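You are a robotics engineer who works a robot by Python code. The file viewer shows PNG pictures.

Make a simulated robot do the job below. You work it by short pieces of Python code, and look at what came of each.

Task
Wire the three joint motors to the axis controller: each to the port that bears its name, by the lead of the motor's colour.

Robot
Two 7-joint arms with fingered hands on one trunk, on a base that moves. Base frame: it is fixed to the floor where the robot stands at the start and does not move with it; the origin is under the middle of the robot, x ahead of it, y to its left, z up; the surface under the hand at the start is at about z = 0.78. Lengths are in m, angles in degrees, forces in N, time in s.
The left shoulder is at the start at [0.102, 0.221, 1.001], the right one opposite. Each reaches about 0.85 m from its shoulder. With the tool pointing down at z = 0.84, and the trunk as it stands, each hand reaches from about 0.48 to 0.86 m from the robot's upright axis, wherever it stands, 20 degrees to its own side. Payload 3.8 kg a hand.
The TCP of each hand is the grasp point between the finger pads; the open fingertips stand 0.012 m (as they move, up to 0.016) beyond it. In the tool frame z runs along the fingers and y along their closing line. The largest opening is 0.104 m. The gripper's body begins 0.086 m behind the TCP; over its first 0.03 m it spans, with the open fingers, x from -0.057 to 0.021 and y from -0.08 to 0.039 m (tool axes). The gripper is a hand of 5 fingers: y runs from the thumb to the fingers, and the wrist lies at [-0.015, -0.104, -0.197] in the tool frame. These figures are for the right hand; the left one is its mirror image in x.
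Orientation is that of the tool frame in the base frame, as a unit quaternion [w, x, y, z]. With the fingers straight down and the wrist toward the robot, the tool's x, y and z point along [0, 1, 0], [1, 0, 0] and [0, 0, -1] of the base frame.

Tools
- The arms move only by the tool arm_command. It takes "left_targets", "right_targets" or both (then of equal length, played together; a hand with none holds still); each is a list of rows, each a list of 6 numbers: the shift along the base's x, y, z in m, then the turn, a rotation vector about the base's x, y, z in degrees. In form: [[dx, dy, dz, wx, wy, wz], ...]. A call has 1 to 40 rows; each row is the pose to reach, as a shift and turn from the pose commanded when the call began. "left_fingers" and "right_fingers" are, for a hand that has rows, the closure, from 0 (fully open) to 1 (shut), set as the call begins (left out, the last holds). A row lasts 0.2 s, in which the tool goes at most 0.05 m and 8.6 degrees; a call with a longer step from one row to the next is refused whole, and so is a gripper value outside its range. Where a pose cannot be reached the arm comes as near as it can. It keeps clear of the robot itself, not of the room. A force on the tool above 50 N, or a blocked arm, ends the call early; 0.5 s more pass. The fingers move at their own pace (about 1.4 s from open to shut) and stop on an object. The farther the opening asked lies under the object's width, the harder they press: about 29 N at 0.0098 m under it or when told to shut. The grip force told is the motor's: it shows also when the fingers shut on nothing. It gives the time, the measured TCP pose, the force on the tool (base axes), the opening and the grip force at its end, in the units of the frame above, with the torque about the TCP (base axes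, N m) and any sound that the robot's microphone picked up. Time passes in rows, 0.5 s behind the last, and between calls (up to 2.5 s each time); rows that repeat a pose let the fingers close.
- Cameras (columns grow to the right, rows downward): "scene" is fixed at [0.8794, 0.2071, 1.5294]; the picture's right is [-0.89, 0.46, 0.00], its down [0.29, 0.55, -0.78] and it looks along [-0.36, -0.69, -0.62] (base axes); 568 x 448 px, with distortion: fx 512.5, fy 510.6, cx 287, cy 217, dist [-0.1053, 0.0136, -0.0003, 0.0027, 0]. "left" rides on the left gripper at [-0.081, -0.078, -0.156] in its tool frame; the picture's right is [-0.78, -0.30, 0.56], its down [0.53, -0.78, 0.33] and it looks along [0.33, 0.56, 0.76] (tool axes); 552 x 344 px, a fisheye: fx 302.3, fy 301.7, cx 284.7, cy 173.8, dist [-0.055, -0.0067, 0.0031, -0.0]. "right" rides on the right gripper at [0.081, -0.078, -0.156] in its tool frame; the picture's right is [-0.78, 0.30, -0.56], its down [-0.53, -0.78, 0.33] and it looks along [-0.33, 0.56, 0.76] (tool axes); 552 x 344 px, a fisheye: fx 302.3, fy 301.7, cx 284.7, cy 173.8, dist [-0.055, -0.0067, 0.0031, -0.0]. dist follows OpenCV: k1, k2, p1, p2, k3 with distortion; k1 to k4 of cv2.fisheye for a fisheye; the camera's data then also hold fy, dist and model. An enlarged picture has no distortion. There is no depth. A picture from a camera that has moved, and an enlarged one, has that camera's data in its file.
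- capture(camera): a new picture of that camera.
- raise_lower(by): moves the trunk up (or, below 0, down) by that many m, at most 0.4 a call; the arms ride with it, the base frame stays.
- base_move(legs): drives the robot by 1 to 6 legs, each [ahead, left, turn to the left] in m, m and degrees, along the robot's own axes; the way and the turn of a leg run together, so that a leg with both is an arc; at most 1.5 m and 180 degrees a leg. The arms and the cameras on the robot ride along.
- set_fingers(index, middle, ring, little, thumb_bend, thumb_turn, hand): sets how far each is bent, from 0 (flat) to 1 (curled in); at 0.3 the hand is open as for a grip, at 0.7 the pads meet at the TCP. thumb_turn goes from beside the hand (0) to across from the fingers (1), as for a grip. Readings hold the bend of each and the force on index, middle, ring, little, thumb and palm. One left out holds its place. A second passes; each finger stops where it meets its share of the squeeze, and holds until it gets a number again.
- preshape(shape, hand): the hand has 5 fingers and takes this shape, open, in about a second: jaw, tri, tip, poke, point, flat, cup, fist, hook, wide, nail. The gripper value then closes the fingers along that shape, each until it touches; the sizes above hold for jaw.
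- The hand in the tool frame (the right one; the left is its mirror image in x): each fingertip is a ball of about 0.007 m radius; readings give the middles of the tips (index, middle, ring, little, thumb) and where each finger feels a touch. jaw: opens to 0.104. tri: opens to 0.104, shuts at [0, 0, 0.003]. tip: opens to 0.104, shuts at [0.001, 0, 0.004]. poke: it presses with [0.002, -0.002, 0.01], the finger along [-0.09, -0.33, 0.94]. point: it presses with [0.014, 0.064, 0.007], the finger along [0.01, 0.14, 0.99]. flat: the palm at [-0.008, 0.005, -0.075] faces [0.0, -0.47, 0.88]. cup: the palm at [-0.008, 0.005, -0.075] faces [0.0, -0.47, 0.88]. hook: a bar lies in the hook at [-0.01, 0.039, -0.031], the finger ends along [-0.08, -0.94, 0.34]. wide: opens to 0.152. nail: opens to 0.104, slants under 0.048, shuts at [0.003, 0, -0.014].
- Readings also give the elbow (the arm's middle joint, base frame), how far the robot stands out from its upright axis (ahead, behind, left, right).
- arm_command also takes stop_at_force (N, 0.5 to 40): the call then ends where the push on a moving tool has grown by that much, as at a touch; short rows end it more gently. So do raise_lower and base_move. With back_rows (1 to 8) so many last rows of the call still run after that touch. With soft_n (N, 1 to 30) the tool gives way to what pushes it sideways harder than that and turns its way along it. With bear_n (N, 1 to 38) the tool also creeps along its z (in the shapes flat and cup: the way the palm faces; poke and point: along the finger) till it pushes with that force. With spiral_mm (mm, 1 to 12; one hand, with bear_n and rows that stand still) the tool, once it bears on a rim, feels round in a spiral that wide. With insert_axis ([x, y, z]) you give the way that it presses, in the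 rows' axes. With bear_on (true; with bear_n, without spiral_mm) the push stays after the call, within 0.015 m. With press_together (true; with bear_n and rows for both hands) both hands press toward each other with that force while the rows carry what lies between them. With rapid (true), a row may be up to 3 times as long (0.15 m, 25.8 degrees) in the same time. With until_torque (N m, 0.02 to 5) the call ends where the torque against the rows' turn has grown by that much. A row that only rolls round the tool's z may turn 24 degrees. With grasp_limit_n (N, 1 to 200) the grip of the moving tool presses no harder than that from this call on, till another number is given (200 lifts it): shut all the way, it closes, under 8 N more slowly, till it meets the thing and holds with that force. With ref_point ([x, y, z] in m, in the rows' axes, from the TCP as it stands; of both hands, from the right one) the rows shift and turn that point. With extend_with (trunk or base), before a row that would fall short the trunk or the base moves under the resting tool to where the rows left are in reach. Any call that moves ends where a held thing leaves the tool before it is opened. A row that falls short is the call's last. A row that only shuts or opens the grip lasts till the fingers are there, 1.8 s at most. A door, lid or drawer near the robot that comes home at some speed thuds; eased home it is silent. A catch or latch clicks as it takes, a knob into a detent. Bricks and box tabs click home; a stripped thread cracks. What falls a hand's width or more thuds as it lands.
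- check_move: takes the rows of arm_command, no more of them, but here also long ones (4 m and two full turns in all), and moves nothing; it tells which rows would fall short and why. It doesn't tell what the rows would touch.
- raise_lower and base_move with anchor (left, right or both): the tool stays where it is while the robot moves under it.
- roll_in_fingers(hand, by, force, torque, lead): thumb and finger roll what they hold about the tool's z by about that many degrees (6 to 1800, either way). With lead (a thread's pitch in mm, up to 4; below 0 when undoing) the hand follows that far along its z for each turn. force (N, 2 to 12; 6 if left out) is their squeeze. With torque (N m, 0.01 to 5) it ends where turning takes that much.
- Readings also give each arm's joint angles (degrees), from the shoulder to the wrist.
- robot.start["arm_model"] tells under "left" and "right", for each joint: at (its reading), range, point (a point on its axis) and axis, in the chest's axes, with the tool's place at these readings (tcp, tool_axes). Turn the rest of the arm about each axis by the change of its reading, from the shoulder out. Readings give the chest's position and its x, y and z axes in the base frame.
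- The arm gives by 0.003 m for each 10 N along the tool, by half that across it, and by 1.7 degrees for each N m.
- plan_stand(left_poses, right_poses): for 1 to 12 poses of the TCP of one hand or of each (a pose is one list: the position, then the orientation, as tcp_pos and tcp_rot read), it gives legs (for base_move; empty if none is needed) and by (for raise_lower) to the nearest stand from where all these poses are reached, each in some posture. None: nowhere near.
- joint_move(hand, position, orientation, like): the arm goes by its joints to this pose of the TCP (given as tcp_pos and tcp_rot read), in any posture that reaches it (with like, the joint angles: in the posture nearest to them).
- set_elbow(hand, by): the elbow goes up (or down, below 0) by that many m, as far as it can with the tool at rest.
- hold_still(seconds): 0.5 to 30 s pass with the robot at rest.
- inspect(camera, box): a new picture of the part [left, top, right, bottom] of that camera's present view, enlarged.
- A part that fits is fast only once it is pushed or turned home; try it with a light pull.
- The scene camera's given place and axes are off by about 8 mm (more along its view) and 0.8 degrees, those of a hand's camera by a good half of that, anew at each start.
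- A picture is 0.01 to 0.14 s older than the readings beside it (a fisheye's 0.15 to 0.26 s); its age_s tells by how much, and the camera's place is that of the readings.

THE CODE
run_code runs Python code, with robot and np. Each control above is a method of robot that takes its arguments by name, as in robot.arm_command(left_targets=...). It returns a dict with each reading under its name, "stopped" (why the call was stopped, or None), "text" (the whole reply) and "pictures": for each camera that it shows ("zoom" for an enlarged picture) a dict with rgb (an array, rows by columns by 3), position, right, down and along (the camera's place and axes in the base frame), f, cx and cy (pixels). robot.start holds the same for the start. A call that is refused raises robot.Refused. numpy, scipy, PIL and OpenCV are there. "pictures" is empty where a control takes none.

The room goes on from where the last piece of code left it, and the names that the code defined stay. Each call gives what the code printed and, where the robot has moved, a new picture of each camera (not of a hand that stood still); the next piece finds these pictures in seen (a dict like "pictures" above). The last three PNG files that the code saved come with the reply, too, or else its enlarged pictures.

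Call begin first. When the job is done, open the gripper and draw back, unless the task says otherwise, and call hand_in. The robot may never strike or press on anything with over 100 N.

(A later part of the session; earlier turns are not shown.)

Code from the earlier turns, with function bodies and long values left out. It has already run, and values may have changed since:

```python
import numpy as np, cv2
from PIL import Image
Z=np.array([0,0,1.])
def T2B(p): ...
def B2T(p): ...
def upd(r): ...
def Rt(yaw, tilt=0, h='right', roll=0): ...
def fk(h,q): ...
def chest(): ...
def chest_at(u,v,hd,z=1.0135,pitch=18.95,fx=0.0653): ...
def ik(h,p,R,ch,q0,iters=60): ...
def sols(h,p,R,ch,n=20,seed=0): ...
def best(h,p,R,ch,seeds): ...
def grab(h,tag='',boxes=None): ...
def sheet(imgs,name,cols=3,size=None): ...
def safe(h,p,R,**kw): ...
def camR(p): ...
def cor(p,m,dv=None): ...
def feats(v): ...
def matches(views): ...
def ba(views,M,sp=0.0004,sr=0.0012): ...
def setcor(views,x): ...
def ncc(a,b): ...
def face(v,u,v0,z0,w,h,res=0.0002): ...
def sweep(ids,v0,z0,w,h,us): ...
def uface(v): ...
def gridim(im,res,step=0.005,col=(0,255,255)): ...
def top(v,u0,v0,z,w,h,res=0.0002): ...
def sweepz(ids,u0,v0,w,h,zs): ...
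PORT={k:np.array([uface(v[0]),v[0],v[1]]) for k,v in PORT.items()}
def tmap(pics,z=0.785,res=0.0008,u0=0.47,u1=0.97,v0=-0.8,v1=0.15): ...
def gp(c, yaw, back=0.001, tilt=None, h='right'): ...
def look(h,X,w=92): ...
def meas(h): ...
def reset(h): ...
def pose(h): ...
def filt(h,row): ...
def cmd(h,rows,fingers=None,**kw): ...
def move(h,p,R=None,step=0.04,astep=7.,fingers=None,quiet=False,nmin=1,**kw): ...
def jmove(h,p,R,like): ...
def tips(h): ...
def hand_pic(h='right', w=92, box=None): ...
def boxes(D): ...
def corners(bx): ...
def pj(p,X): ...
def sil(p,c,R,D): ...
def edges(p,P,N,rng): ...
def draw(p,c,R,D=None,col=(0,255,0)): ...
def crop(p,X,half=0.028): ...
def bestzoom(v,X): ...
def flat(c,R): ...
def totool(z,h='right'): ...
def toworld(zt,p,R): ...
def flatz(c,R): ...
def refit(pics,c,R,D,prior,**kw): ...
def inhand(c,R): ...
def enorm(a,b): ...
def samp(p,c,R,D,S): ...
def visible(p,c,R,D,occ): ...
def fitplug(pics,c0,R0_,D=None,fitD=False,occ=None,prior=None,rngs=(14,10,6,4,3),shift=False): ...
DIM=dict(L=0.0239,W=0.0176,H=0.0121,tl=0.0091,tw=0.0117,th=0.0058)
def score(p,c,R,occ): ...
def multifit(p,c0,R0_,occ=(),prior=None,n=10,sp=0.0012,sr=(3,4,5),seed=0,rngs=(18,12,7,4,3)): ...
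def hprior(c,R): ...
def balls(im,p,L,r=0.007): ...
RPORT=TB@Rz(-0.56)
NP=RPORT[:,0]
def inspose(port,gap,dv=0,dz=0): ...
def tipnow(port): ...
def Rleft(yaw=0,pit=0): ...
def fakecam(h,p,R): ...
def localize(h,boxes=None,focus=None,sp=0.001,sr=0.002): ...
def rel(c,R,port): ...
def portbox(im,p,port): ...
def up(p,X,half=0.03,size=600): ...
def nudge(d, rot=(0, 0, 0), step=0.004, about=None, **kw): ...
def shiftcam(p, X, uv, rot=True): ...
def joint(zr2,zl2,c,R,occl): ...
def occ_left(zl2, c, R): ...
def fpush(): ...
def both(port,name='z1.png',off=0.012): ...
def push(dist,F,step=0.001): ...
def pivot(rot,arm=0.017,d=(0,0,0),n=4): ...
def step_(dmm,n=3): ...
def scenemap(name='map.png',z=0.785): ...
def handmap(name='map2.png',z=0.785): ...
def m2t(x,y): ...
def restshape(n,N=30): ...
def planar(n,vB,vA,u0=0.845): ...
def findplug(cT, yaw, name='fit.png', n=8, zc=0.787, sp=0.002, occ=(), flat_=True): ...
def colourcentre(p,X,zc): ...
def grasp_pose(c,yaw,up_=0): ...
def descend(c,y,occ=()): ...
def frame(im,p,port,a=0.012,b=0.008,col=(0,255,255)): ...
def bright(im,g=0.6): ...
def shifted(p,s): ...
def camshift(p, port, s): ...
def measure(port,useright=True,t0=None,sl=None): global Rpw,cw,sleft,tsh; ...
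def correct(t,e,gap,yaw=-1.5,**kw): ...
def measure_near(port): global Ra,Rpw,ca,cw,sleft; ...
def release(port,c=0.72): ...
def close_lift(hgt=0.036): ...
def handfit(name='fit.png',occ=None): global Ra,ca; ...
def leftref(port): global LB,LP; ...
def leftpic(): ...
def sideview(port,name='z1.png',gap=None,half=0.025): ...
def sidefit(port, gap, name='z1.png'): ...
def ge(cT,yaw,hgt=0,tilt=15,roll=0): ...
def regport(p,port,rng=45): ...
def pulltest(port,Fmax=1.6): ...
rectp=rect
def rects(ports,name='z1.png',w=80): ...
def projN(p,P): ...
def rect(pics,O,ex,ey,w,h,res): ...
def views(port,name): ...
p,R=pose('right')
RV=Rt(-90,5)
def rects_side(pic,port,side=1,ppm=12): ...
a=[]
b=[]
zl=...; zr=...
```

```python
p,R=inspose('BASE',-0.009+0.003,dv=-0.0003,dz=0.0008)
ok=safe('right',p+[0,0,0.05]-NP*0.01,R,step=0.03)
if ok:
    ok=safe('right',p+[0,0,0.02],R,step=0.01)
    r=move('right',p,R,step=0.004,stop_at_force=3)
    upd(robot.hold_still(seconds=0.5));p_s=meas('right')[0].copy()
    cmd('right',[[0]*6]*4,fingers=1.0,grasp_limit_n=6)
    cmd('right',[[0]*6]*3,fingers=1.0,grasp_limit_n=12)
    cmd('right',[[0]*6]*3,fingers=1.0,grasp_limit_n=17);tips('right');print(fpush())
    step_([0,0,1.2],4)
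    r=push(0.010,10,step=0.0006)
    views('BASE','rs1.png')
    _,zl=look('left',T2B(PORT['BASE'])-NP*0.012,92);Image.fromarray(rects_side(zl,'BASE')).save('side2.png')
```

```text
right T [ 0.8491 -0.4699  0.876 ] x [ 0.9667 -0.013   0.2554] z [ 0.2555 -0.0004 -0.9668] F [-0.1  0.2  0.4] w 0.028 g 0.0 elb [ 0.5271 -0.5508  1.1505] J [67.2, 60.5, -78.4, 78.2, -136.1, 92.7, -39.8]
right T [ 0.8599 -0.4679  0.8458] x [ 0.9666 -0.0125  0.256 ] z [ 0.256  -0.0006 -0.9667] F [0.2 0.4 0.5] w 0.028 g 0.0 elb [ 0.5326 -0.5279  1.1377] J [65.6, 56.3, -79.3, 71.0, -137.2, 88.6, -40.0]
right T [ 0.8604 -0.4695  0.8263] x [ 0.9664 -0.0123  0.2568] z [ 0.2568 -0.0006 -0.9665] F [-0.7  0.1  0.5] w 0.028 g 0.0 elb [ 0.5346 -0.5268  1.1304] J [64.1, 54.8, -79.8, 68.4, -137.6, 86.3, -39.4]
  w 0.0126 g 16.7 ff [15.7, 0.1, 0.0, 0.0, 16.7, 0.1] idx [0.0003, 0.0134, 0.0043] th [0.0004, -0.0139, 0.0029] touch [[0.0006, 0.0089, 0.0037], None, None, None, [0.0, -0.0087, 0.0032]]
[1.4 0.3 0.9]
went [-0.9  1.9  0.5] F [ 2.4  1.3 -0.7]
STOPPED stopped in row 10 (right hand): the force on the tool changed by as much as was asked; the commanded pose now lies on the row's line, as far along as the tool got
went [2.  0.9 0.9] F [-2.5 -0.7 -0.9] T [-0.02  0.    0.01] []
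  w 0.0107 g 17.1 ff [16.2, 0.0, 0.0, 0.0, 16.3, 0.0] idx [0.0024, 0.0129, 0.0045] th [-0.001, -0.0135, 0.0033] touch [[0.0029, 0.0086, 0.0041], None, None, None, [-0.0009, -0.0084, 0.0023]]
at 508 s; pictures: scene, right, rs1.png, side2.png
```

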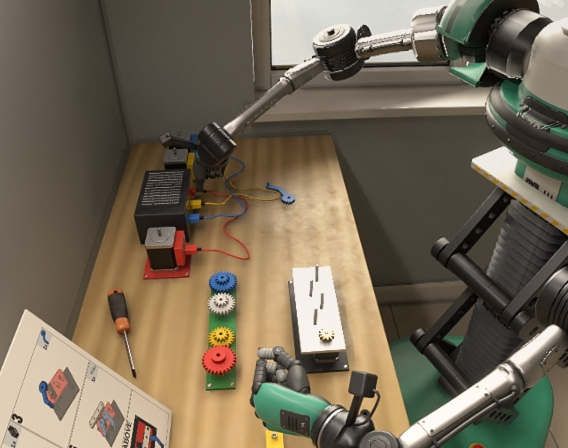

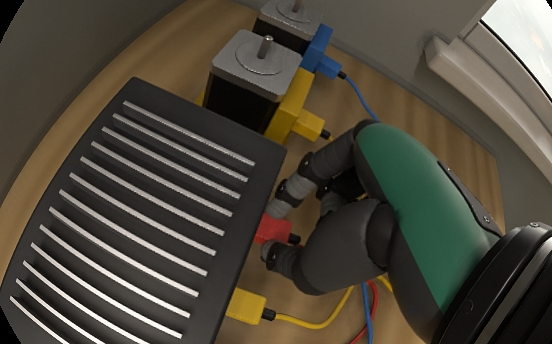

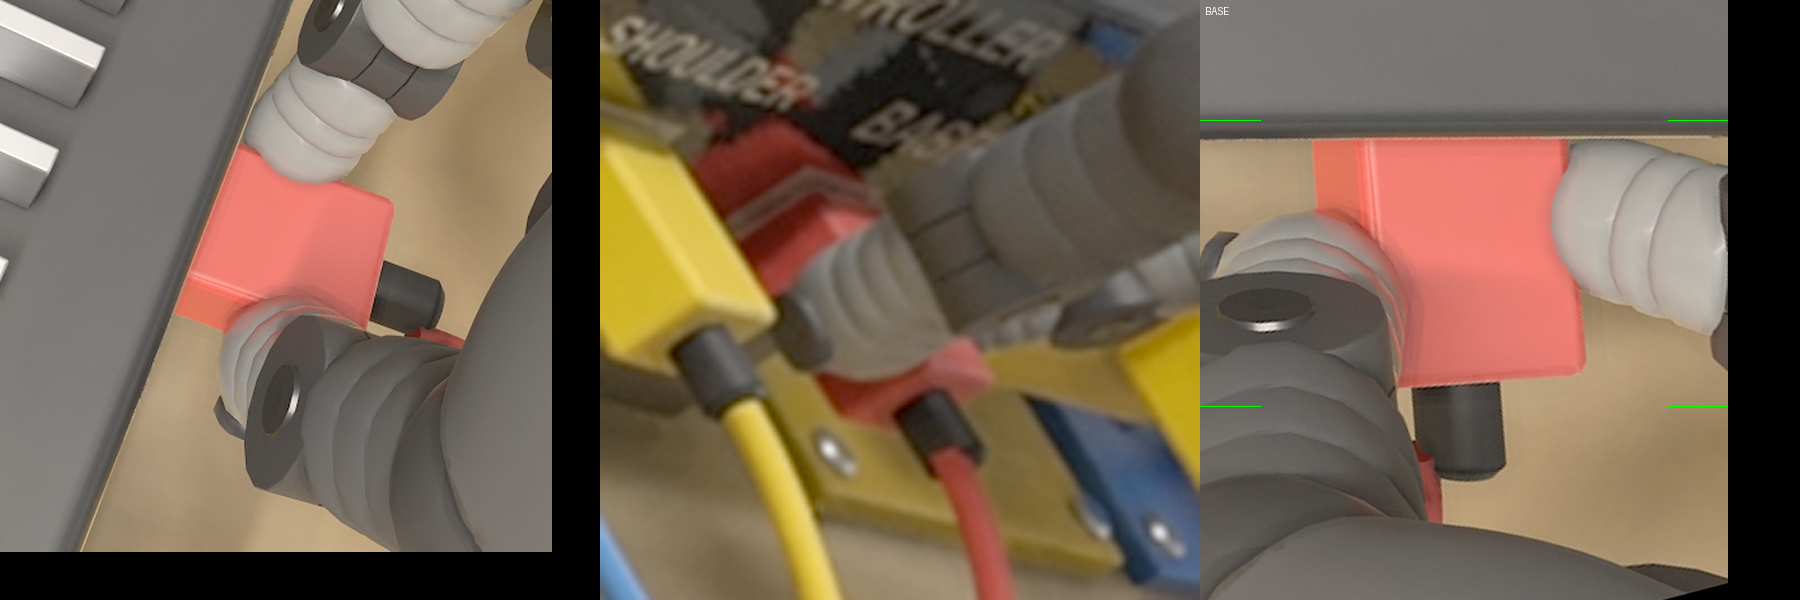

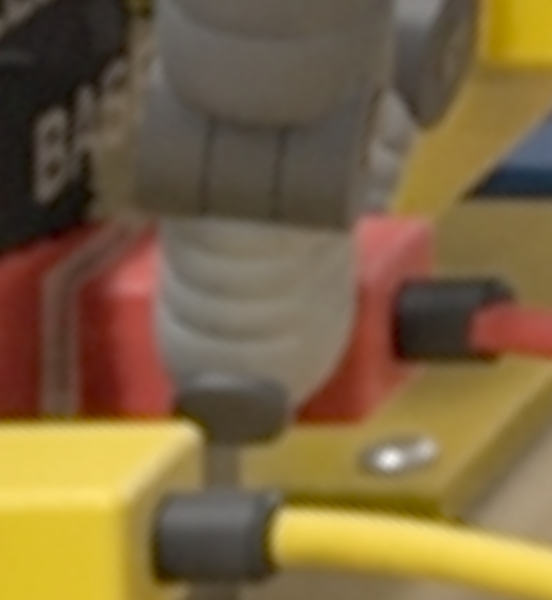

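```python
cmd('right',[[0]*6]*4,fingers=1.0,grasp_limit_n=7);tips('right');print(fpush())
views('BASE','rs0.png')
cmd('right',[[0]*6]*5,fingers=0.74);tips('right');print(fpush())
upd(robot.hold_still(seconds=0.5))
views('BASE','rs1.png')
```

```text
w 0.0115 g 7.0 ff [6.0, 0.0, 0.0, 0.0, 6.6, 0.1] idx [0.0007, 0.0134, 0.0041] th [0.0023, -0.0152, 0.0033] touch [[0.0015, 0.0088, 0.0044], None, None, None, [0.0014, -0.0097, 0.0023]]
[-0.9 -0.6 -1.4]
  w 0.0275 g 0.1 ff [0.0, 0.0, 0.0, 0.1, 0.0, 0.0] idx [0.0003, 0.0209, 0.0043] th [0.0012, -0.0218, 0.0029] touch [[0.0015, 0.0088, 0.0044], None, None, None, [0.0014, -0.0097, 0.0023]]
[-0.2  0.2  0.1]
at 512 s; pictures: scene, right, rs0.png, rs1.png
```

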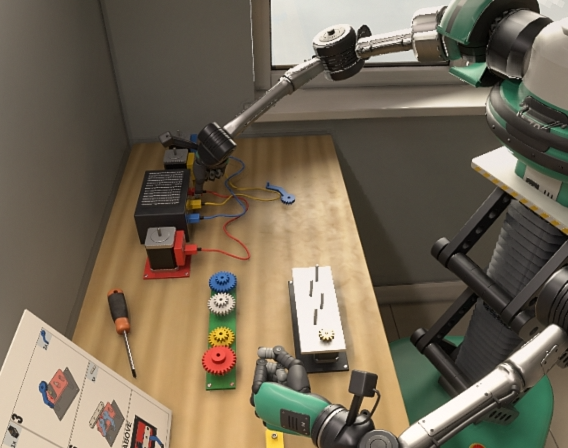

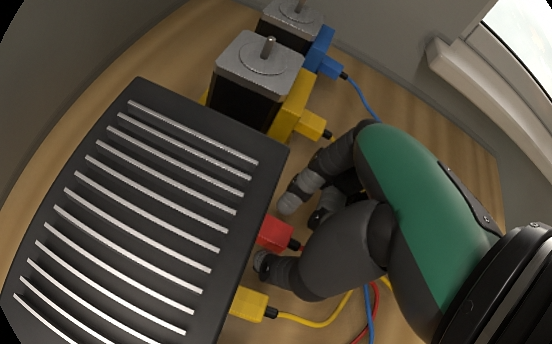

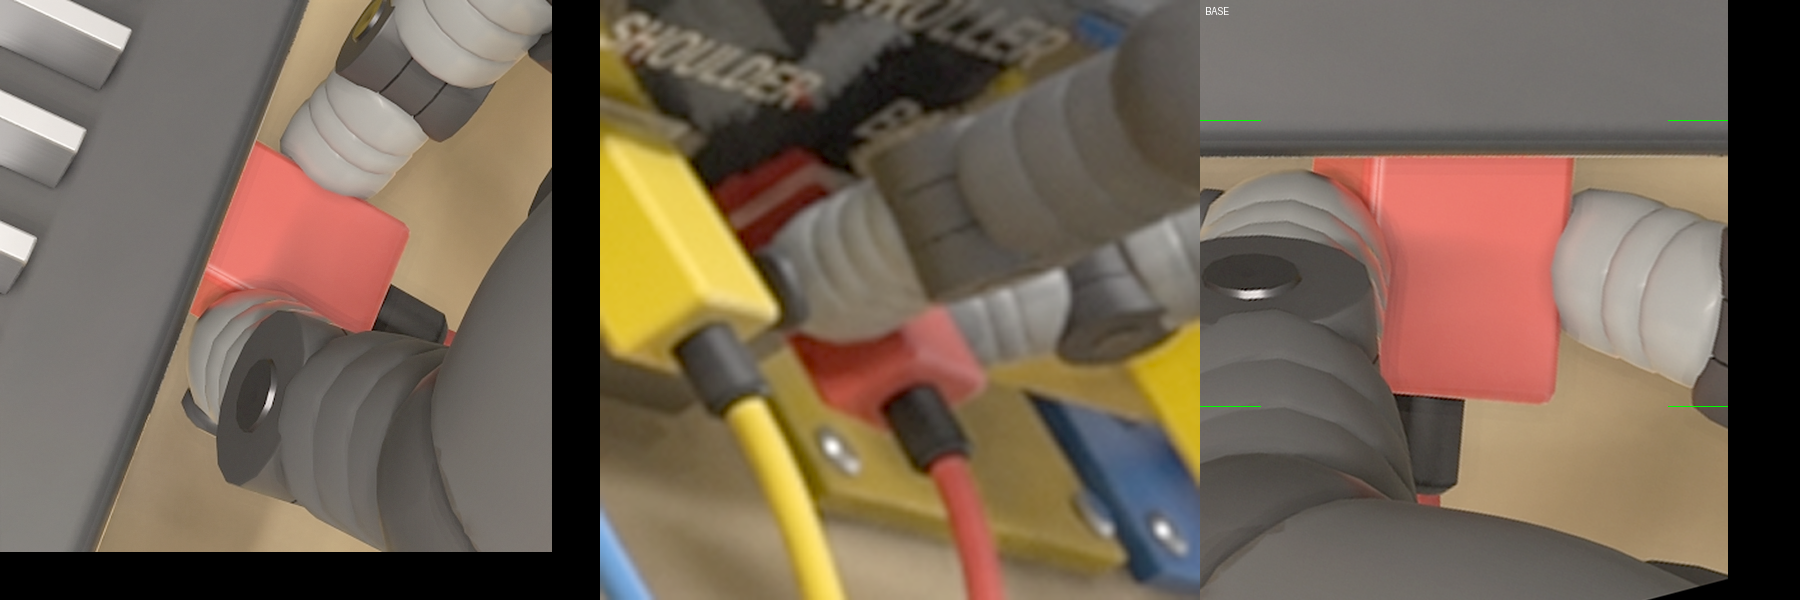

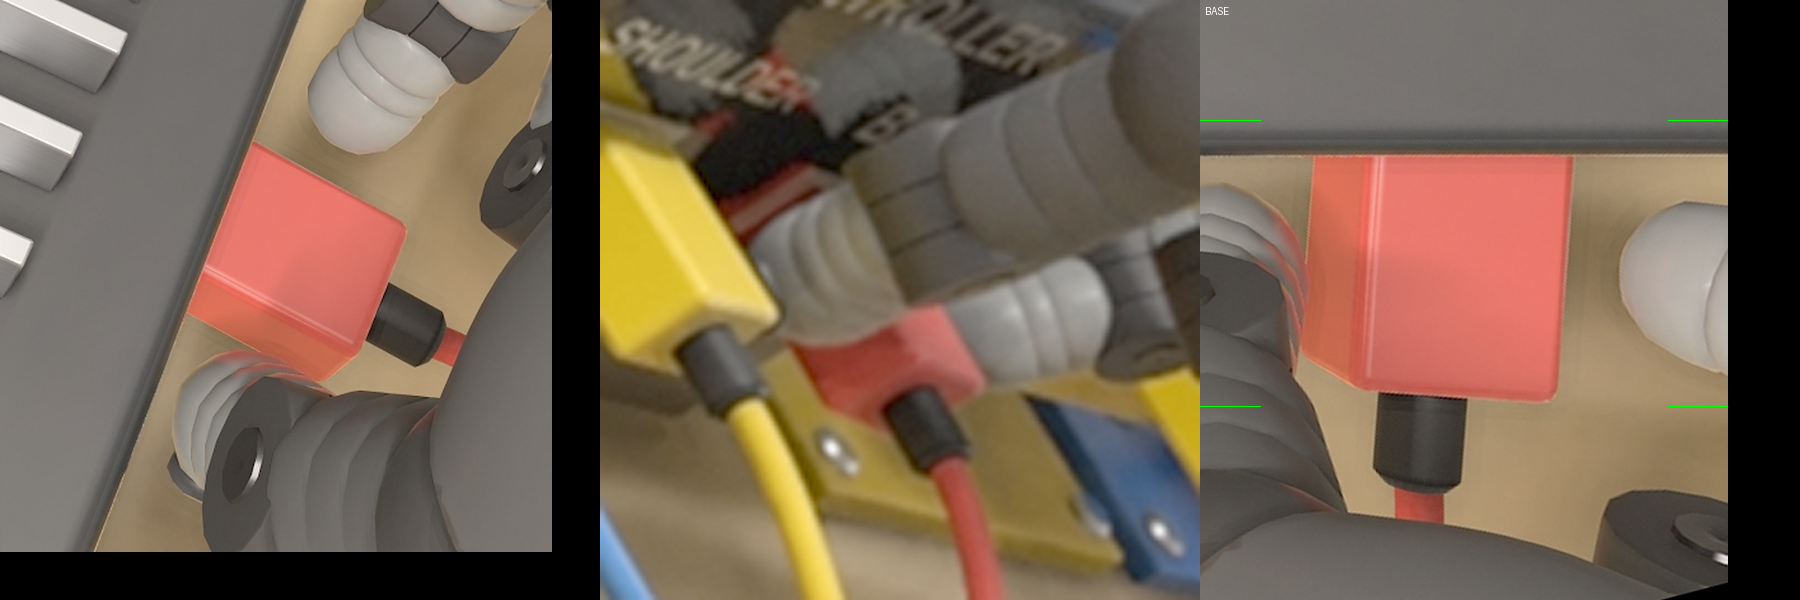

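```python
step_([0,1.5,0],2)
p,R=pose('right');move('right',p-NP*0.004+[0,0,0.022],R,step=0.005,stop_at_force=5)
safe('right',T2B(np.array([0.795,-0.535,0.895])),RV,step=0.02)
upd(robot.hold_still(seconds=1.5))
rects(['SHOULDER','BASE','yellow','blue'],'rect3.png')
im=Image.open('rect3.png');im.resize((im.width*3//4,im.height*3//4),Image.LANCZOS).save('rect3s.png')
```

```text
went [2.7 2.2 1.5] F [0.1 0.2 0.5]
right T [ 0.8594 -0.4677  0.8499] x [ 0.9666 -0.0105  0.2562] z [ 0.2561 -0.0062 -0.9666] F [ 1.1 -0.3  0.4] w 0.0275 g 0.2 elb [ 0.531  -0.5327  1.1393] J [65.8, 56.6, -79.2, 71.8, -137.4, 89.2, -40.0]
right T [ 0.7953 -0.5345  0.8952] x [0.9962 0.002  0.0868] z [ 0.0868  0.0032 -0.9962] F [ 0.1 -0.2 -0.4] w 0.0275 g 0.1 elb [ 0.4905 -0.6006  1.1761] J [66.0, 73.3, -77.0, 87.1, -128.8, 95.5, -49.0]
at 517 s; pictures: scene, right, rect3s.png
```

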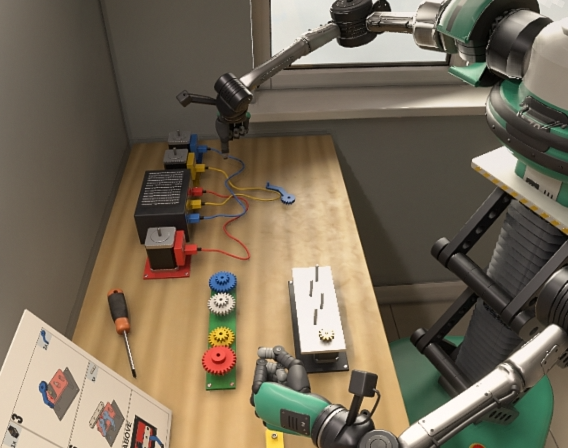

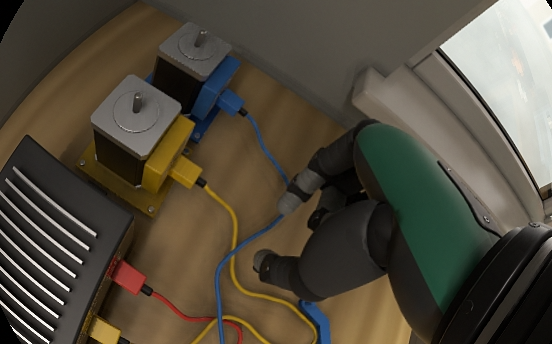

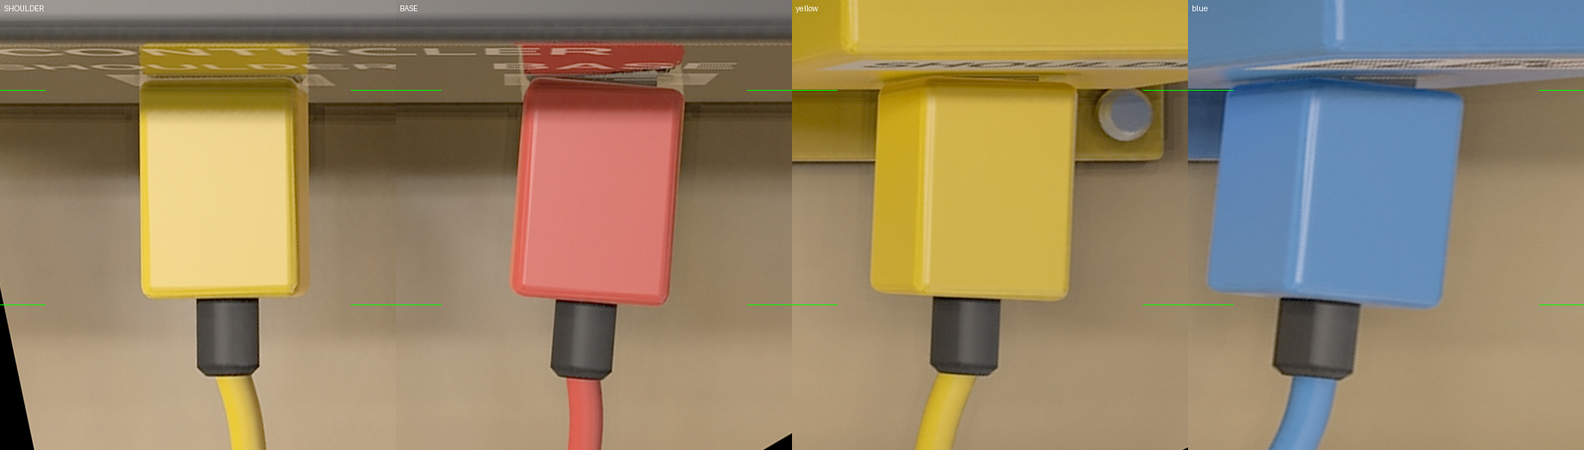

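```python
def behind(port,dv):
    global p_s
    p,R=inspose(port,-0.009+0.003+0.018,dv=dv,dz=0.0005)
    ok=safe('right',p+[0,0,0.035],R,step=0.02)
    if not ok: return
    r=move('right',p,R,step=0.004,stop_at_force=3)
    cmd('right',[[0]*6]*4,fingers=0.90,grasp_limit_n=8);tips('right');print(fpush())
    upd(robot.hold_still(seconds=0.5));p_s=meas('right')[0].copy()
    views(port,'rs0.png')
behind('BASE',-0.0005)
```

```text
right T [ 0.8414 -0.4695  0.8614] x [ 0.9659 -0.013   0.2587] z [ 0.2588  0.0014 -0.9659] F [-0.3  0.1 -0.1] w 0.0275 g 0.0 elb [ 0.5213 -0.5487  1.1426] J [64.9, 60.8, -78.0, 79.1, -136.9, 91.6, -37.9]
right T [ 0.8426 -0.4696  0.8262] x [ 0.9663 -0.0113  0.2573] z [ 0.2573 -0.0028 -0.9663] F [0.4 0.7 0.5] w 0.0275 g 0.1 elb [ 0.528  -0.5415  1.1302] J [62.3, 57.7, -79.2, 74.2, -138.2, 87.8, -36.7]
  w 0.0102 g 0.0 ff [0.0, 0.0, 0.0, 0.0, 0.0, 0.0] idx [0.0008, 0.0126, 0.0042] th [-0.0002, -0.0132, 0.0031] touch [[0.0015, 0.0088, 0.0044], None, None, None, [0.0014, -0.0097, 0.0023]]
[ 0.1 -0.3  0.3]
at 524 s; pictures: scene, right, rs0.png
```

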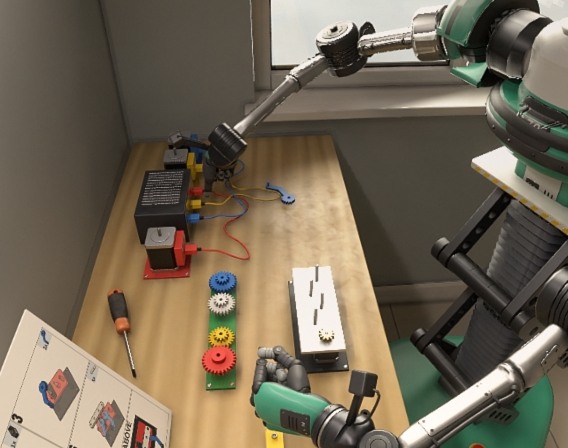

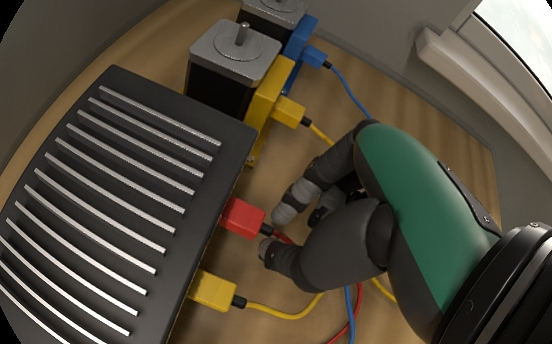

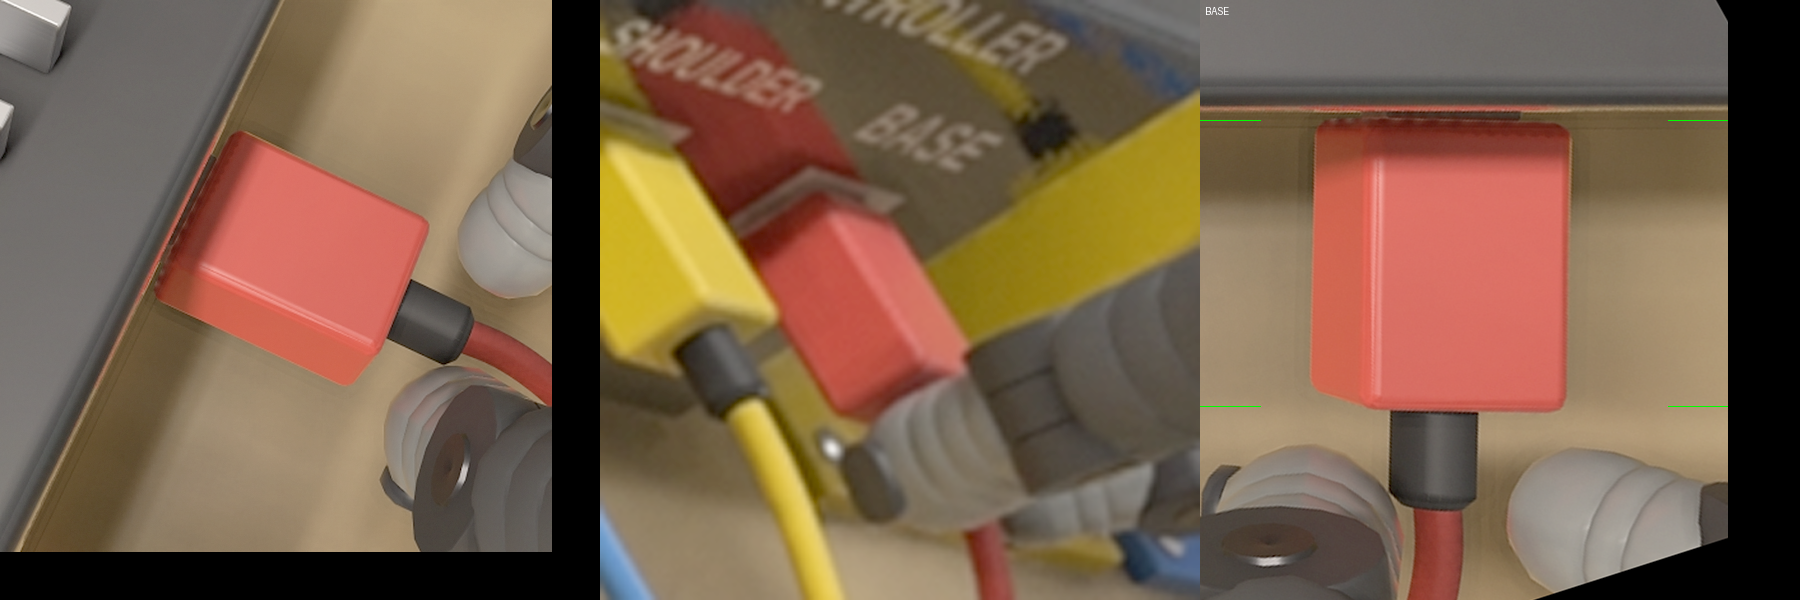

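```python
cmd('right',[[0]*6]*4,fingers=0.925,grasp_limit_n=8);tips('right');print(fpush())
r=push(0.012,6,step=0.0006)
views('BASE','rs1.png')
```

```text
w 0.0101 g 0.1 ff [0.1, 0.1, 0.1, 0.0, 0.0, 0.1] idx [0.0013, 0.0104, 0.0041] th [-0.0002, -0.0118, 0.0032] touch [[0.0015, 0.0088, 0.0044], None, None, None, [0.0014, -0.0097, 0.0023]]
[ 0.2 -0.8  0.4]
STOPPED stopped in row 15 (right hand): the force on the tool changed by as much as was asked; the commanded pose now lies on the row's line, as far along as the tool got
went [ 3.7 -0.8 -1.7] F [-2.7 -0.2 -0.7] T [0.01 0.03 0.  ] []
  w 0.0065 g 4.1 ff [2.9, 0.0, 0.0, 0.0, 0.8, 0.0] idx [0.0015, 0.0077, 0.0037] th [0.0003, -0.0077, 0.0018] touch [[0.0057, 0.0076, 0.0045], None, None, None, [0.0065, -0.0078, 0.004]]
at 528 s; pictures: scene, right, rs1.png
```

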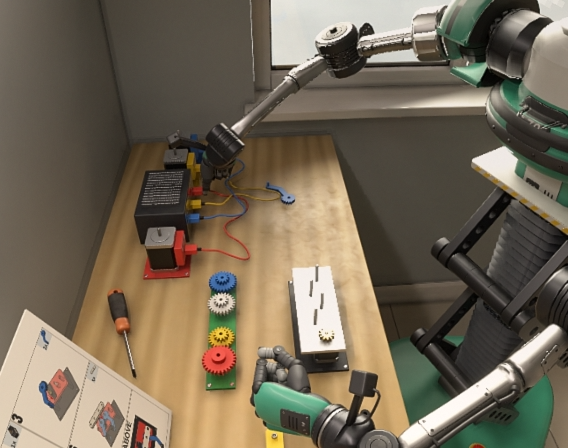

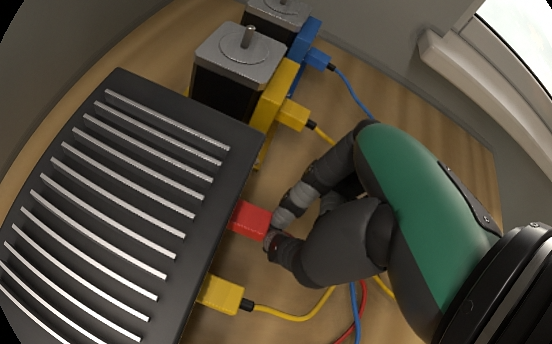

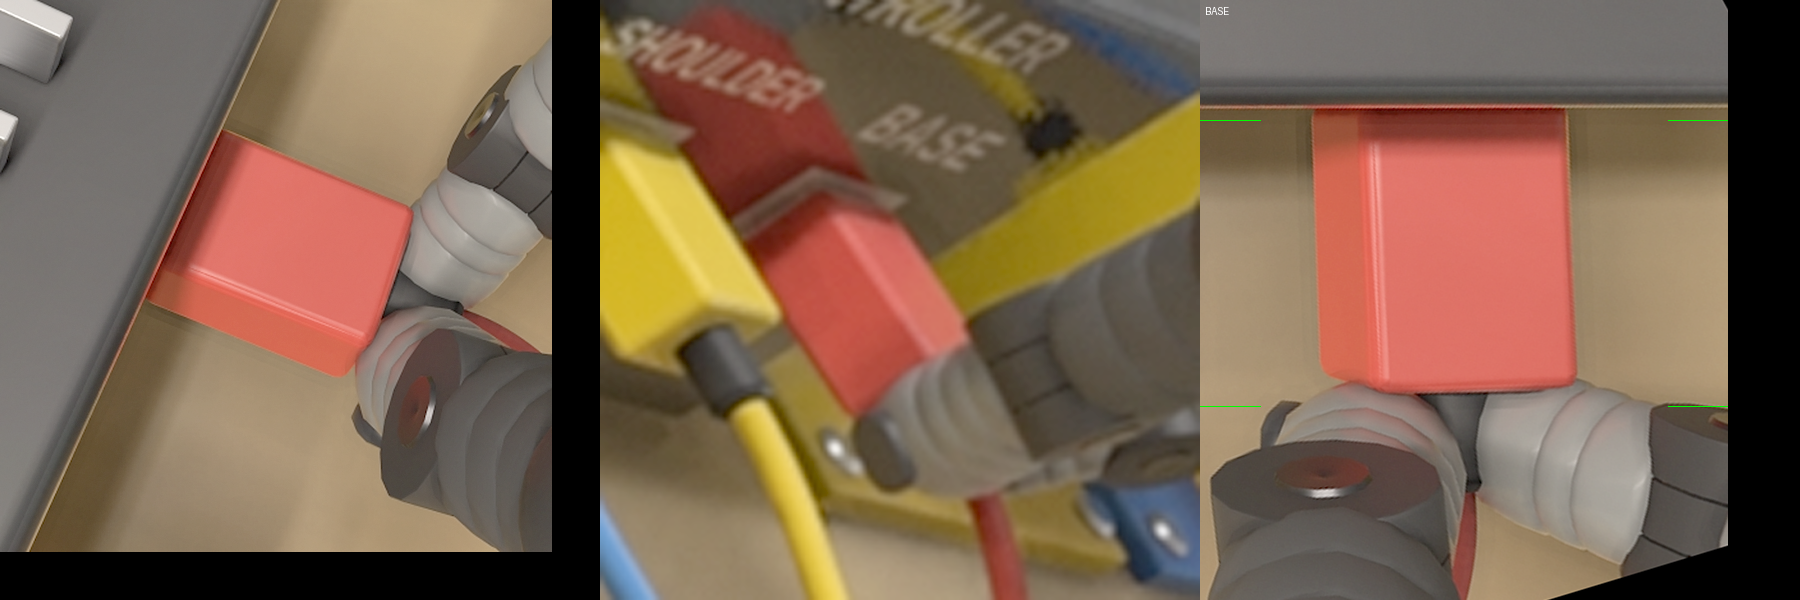

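```python
def leave():
    cmd('right',[np.r_[-NP*0.0035,0,0,0]]*4,fingers=0.85);tips('right');print(fpush())
    cmd('right',[np.r_[-NP*0.003,0,0,0]]*4,fingers=0.74);tips('right');print(fpush())
    p,R=pose('right');move('right',p+[0,0,0.03],R,step=0.006,stop_at_force=5)
def top(name,vv=-0.535,ports=('SHOULDER','BASE','yellow','blue'),go=True):
    if go: safe('right',T2B(np.array([0.795,vv,0.895])),RV,step=0.02)
    upd(robot.hold_still(seconds=1.5))
    rects(ports,'rect3.png')
    im=Image.open('rect3.png');im.resize((im.width*3//4,im.height*3//4),Image.LANCZOS).save(name)
leave();top('rect4s.png')
```

```text
w 0.0136 g 0.1 ff [0.0, 0.0, 0.0, 0.0, 0.0, 0.0] idx [-0.0002, 0.0151, 0.0042] th [-0.0001, -0.0158, 0.0037] touch [[0.0057, 0.0076, 0.0045], None, None, None, [0.0065, -0.0078, 0.004]]
[ 0.  -0.1  0.1]
  w 0.0245 g 0.1 ff [0.0, 0.0, 0.1, 0.1, 0.0, 0.0] idx [0.0007, 0.0214, 0.0043] th [0.0001, -0.0212, 0.003] touch [[0.0057, 0.0076, 0.0045], None, None, None, [0.0065, -0.0078, 0.004]]
[ 0.1  0.  -0.1]
right T [ 0.8409 -0.4699  0.8555] x [ 0.9661 -0.0114  0.2579] z [ 0.2578 -0.0053 -0.9662] F [ 0.2 -0.1 -0.1] w 0.0245 g 0.1 elb [ 0.5241 -0.5483  1.1422] J [64.3, 60.2, -78.1, 78.4, -137.4, 91.2, -37.7]
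right T [ 0.7945 -0.535   0.8951] x [0.9962 0.002  0.0868] z [ 0.0868  0.0031 -0.9962] F [-0.2  0.8  1. ] w 0.0245 g 0.0 elb [ 0.4916 -0.6015  1.1745] J [65.2, 73.2, -76.0, 87.0, -129.0, 95.7, -49.3]
at 535 s; pictures: scene, right, rect4s.png
```

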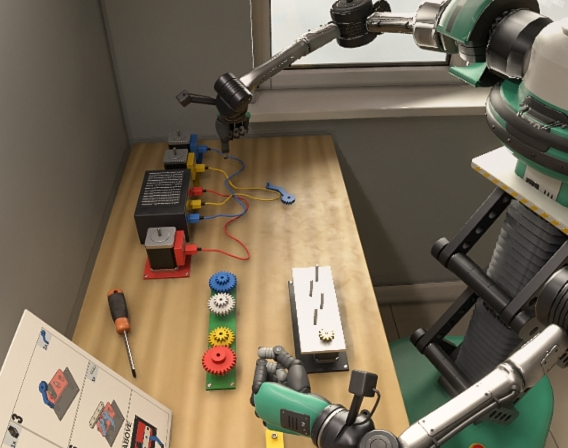

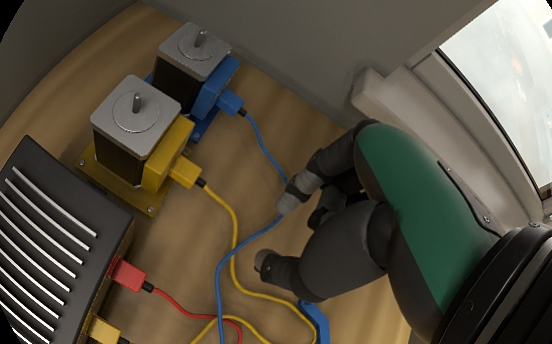

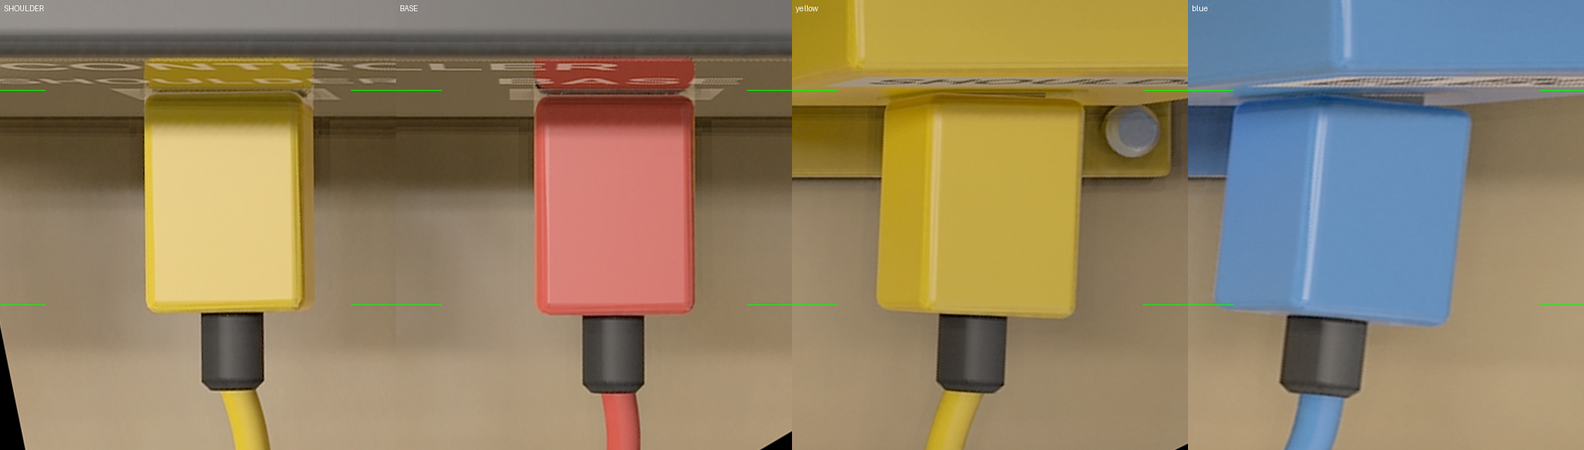

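```python
p,R=inspose('blue',-0.009+0.003+0.018,dv=-0.0025,dz=0.0012)
ok=safe('right',p+[0,0,0.06]-NP*0.01,R,step=0.02)
if ok:
    safe('right',p+[0,0,0.025],R,step=0.012)
    r=move('right',p,R,step=0.004,stop_at_force=3)
    cmd('right',[[0]*6]*4,fingers=0.90,grasp_limit_n=8);tips('right');print(fpush())
    upd(robot.hold_still(seconds=0.5));p_s=meas('right')[0].copy()
    views('blue','rs0.png')
```

```text
right T [ 0.8312 -0.6653  0.8873] x [ 0.966  -0.0102  0.2583] z [ 0.2583 -0.0008 -0.9661] F [0.1 0.2 0.1] w 0.0245 g 0.1 elb [ 0.4634 -0.6249  1.1855] J [60.2, 81.1, -75.8, 76.0, -131.6, 74.1, -53.7]
right T [ 0.8397 -0.6659  0.8517] x [ 0.9661 -0.0107  0.2579] z [ 0.2579 -0.0009 -0.9662] F [-0.7  0.1  0.3] w 0.0245 g 0.0 elb [ 0.4745 -0.611   1.1687] J [58.0, 76.2, -76.8, 69.2, -132.4, 70.1, -53.0]
right T [ 0.8404 -0.6657  0.8263] x [ 0.9662 -0.0109  0.2577] z [ 0.2577 -0.0009 -0.9662] F [-0.8  0.1  0.2] w 0.0245 g 0.1 elb [ 0.4816 -0.6032  1.1564] J [56.1, 73.3, -77.6, 65.2, -132.8, 67.2, -51.9]
  w 0.0097 g 0.0 ff [0.0, 0.0, 0.1, 0.1, 0.1, 0.1] idx [0.0008, 0.0127, 0.0041] th [-0.0002, -0.0138, 0.0021] touch [[0.0057, 0.0076, 0.0045], None, None, None, [0.0065, -0.0078, 0.004]]
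[-0.7 -1.2 -0.2]
at 542 s; pictures: scene, right, rs0.png
```

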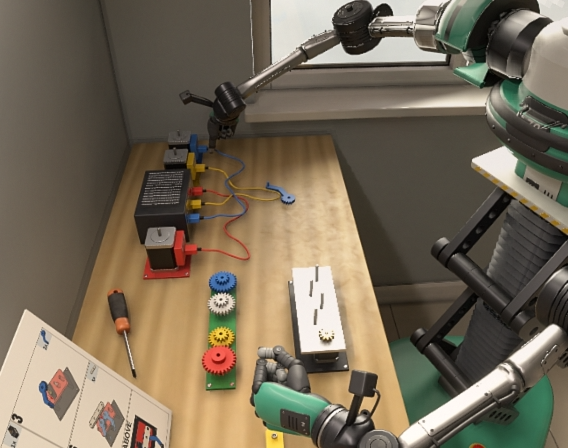

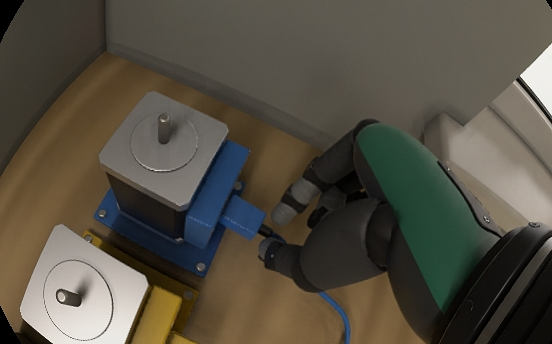

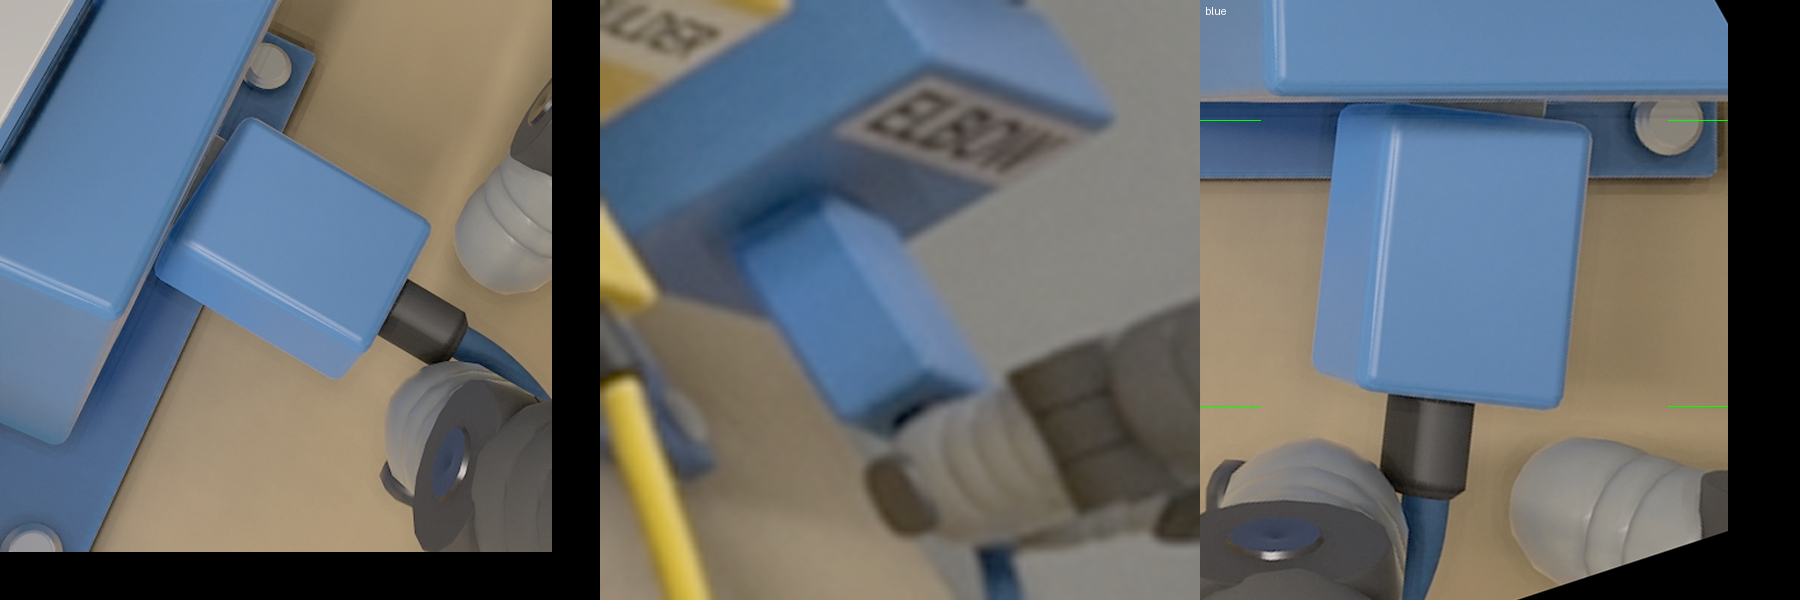

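```python
cmd('right',[[0]*6]*4,fingers=0.925,grasp_limit_n=8);tips('right');print(fpush())
r=push(0.012,6,step=0.0006)
views('blue','rs1.png')
```

```text
w 0.0077 g 0.0 ff [0.0, 0.0, 0.0, 0.0, 0.0, 0.0] idx [0.001, 0.0112, 0.0039] th [0.0, -0.0121, 0.0024] touch [[0.0057, 0.0076, 0.0045], None, None, None, [0.0065, -0.0078, 0.004]]
[-0.2  0.   0.3]
STOPPED stopped in row 20 (right hand): the force on the tool changed by as much as was asked; the commanded pose now lies on the row's line, as far along as the tool got
went [ 7.2 -1.2  0.6] F [-3.9  0.5  0.6] T [-0.01  0.01  0.05] []
  w 0.0069 g 0.1 ff [1.1, 0.0, 0.0, 0.0, 5.0, 0.0] idx [0.001, 0.0112, 0.0039] th [-0.0012, -0.0125, 0.0027] touch [[0.0021, 0.0057, 0.0052], None, None, None, [0.005, -0.0125, 0.0051]]
at 547 s; pictures: scene, right, rs1.png
```

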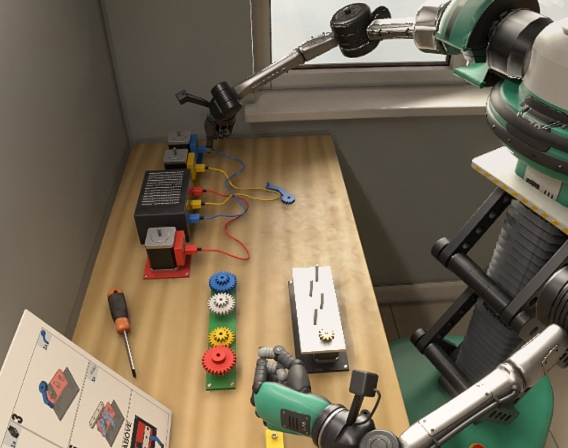

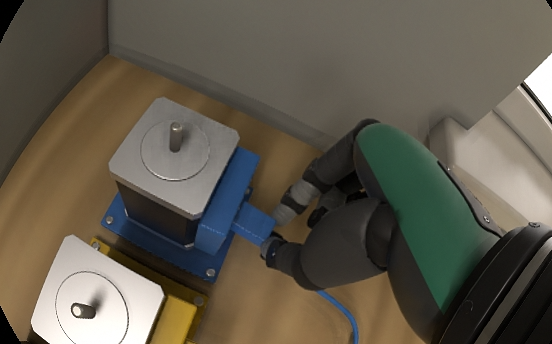

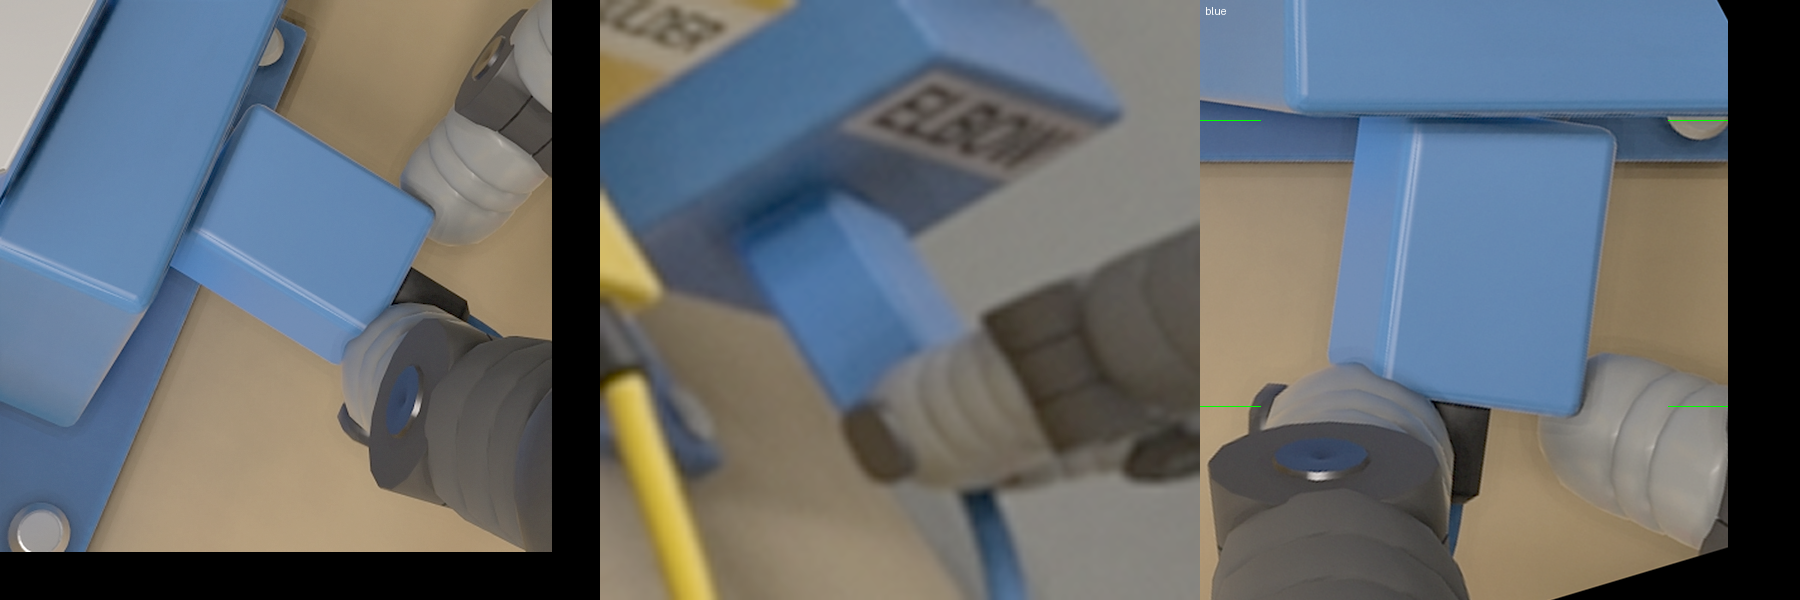

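```python
step_([-7,0,0],4);step_([0,3.5,0],4);tips('right')
views('blue','rs0.png')
r=push(0.012,6,step=0.0006)
views('blue','rs1.png')
```

```text
went [ 1.3 -1.   1.3] F [-0.4  0.2  0.6]
went [1.7 2.7 1.9] F [ 0.1 -0.4 -0.5]
  w 0.0091 g 0.0 ff [0.0, 0.0, 0.0, 0.1, 0.0, 0.1] idx [0.001, 0.0112, 0.0039] th [0.0001, -0.0122, 0.0026] touch [[0.0021, 0.0057, 0.0052], None, None, None, [0.005, -0.0125, 0.0051]]
STOPPED stopped in row 14 (right hand): the force on the tool changed by as much as was asked; the commanded pose now lies on the row's line, as far along as the tool got
went [4.4 0.9 0.5] F [-4.3 -1.  -0.5] T [ 0.04 -0.01 -0.02] []
  w 0.0092 g 0.0 ff [4.0, 0.1, 0.1, 0.0, 0.0, 0.1] idx [0.001, 0.0112, 0.0039] th [0.0001, -0.0122, 0.0026] touch [[0.0062, 0.0113, 0.0052], None, None, None, None]
at 553 s; pictures: scene, right, rs0.png, rs1.png
```

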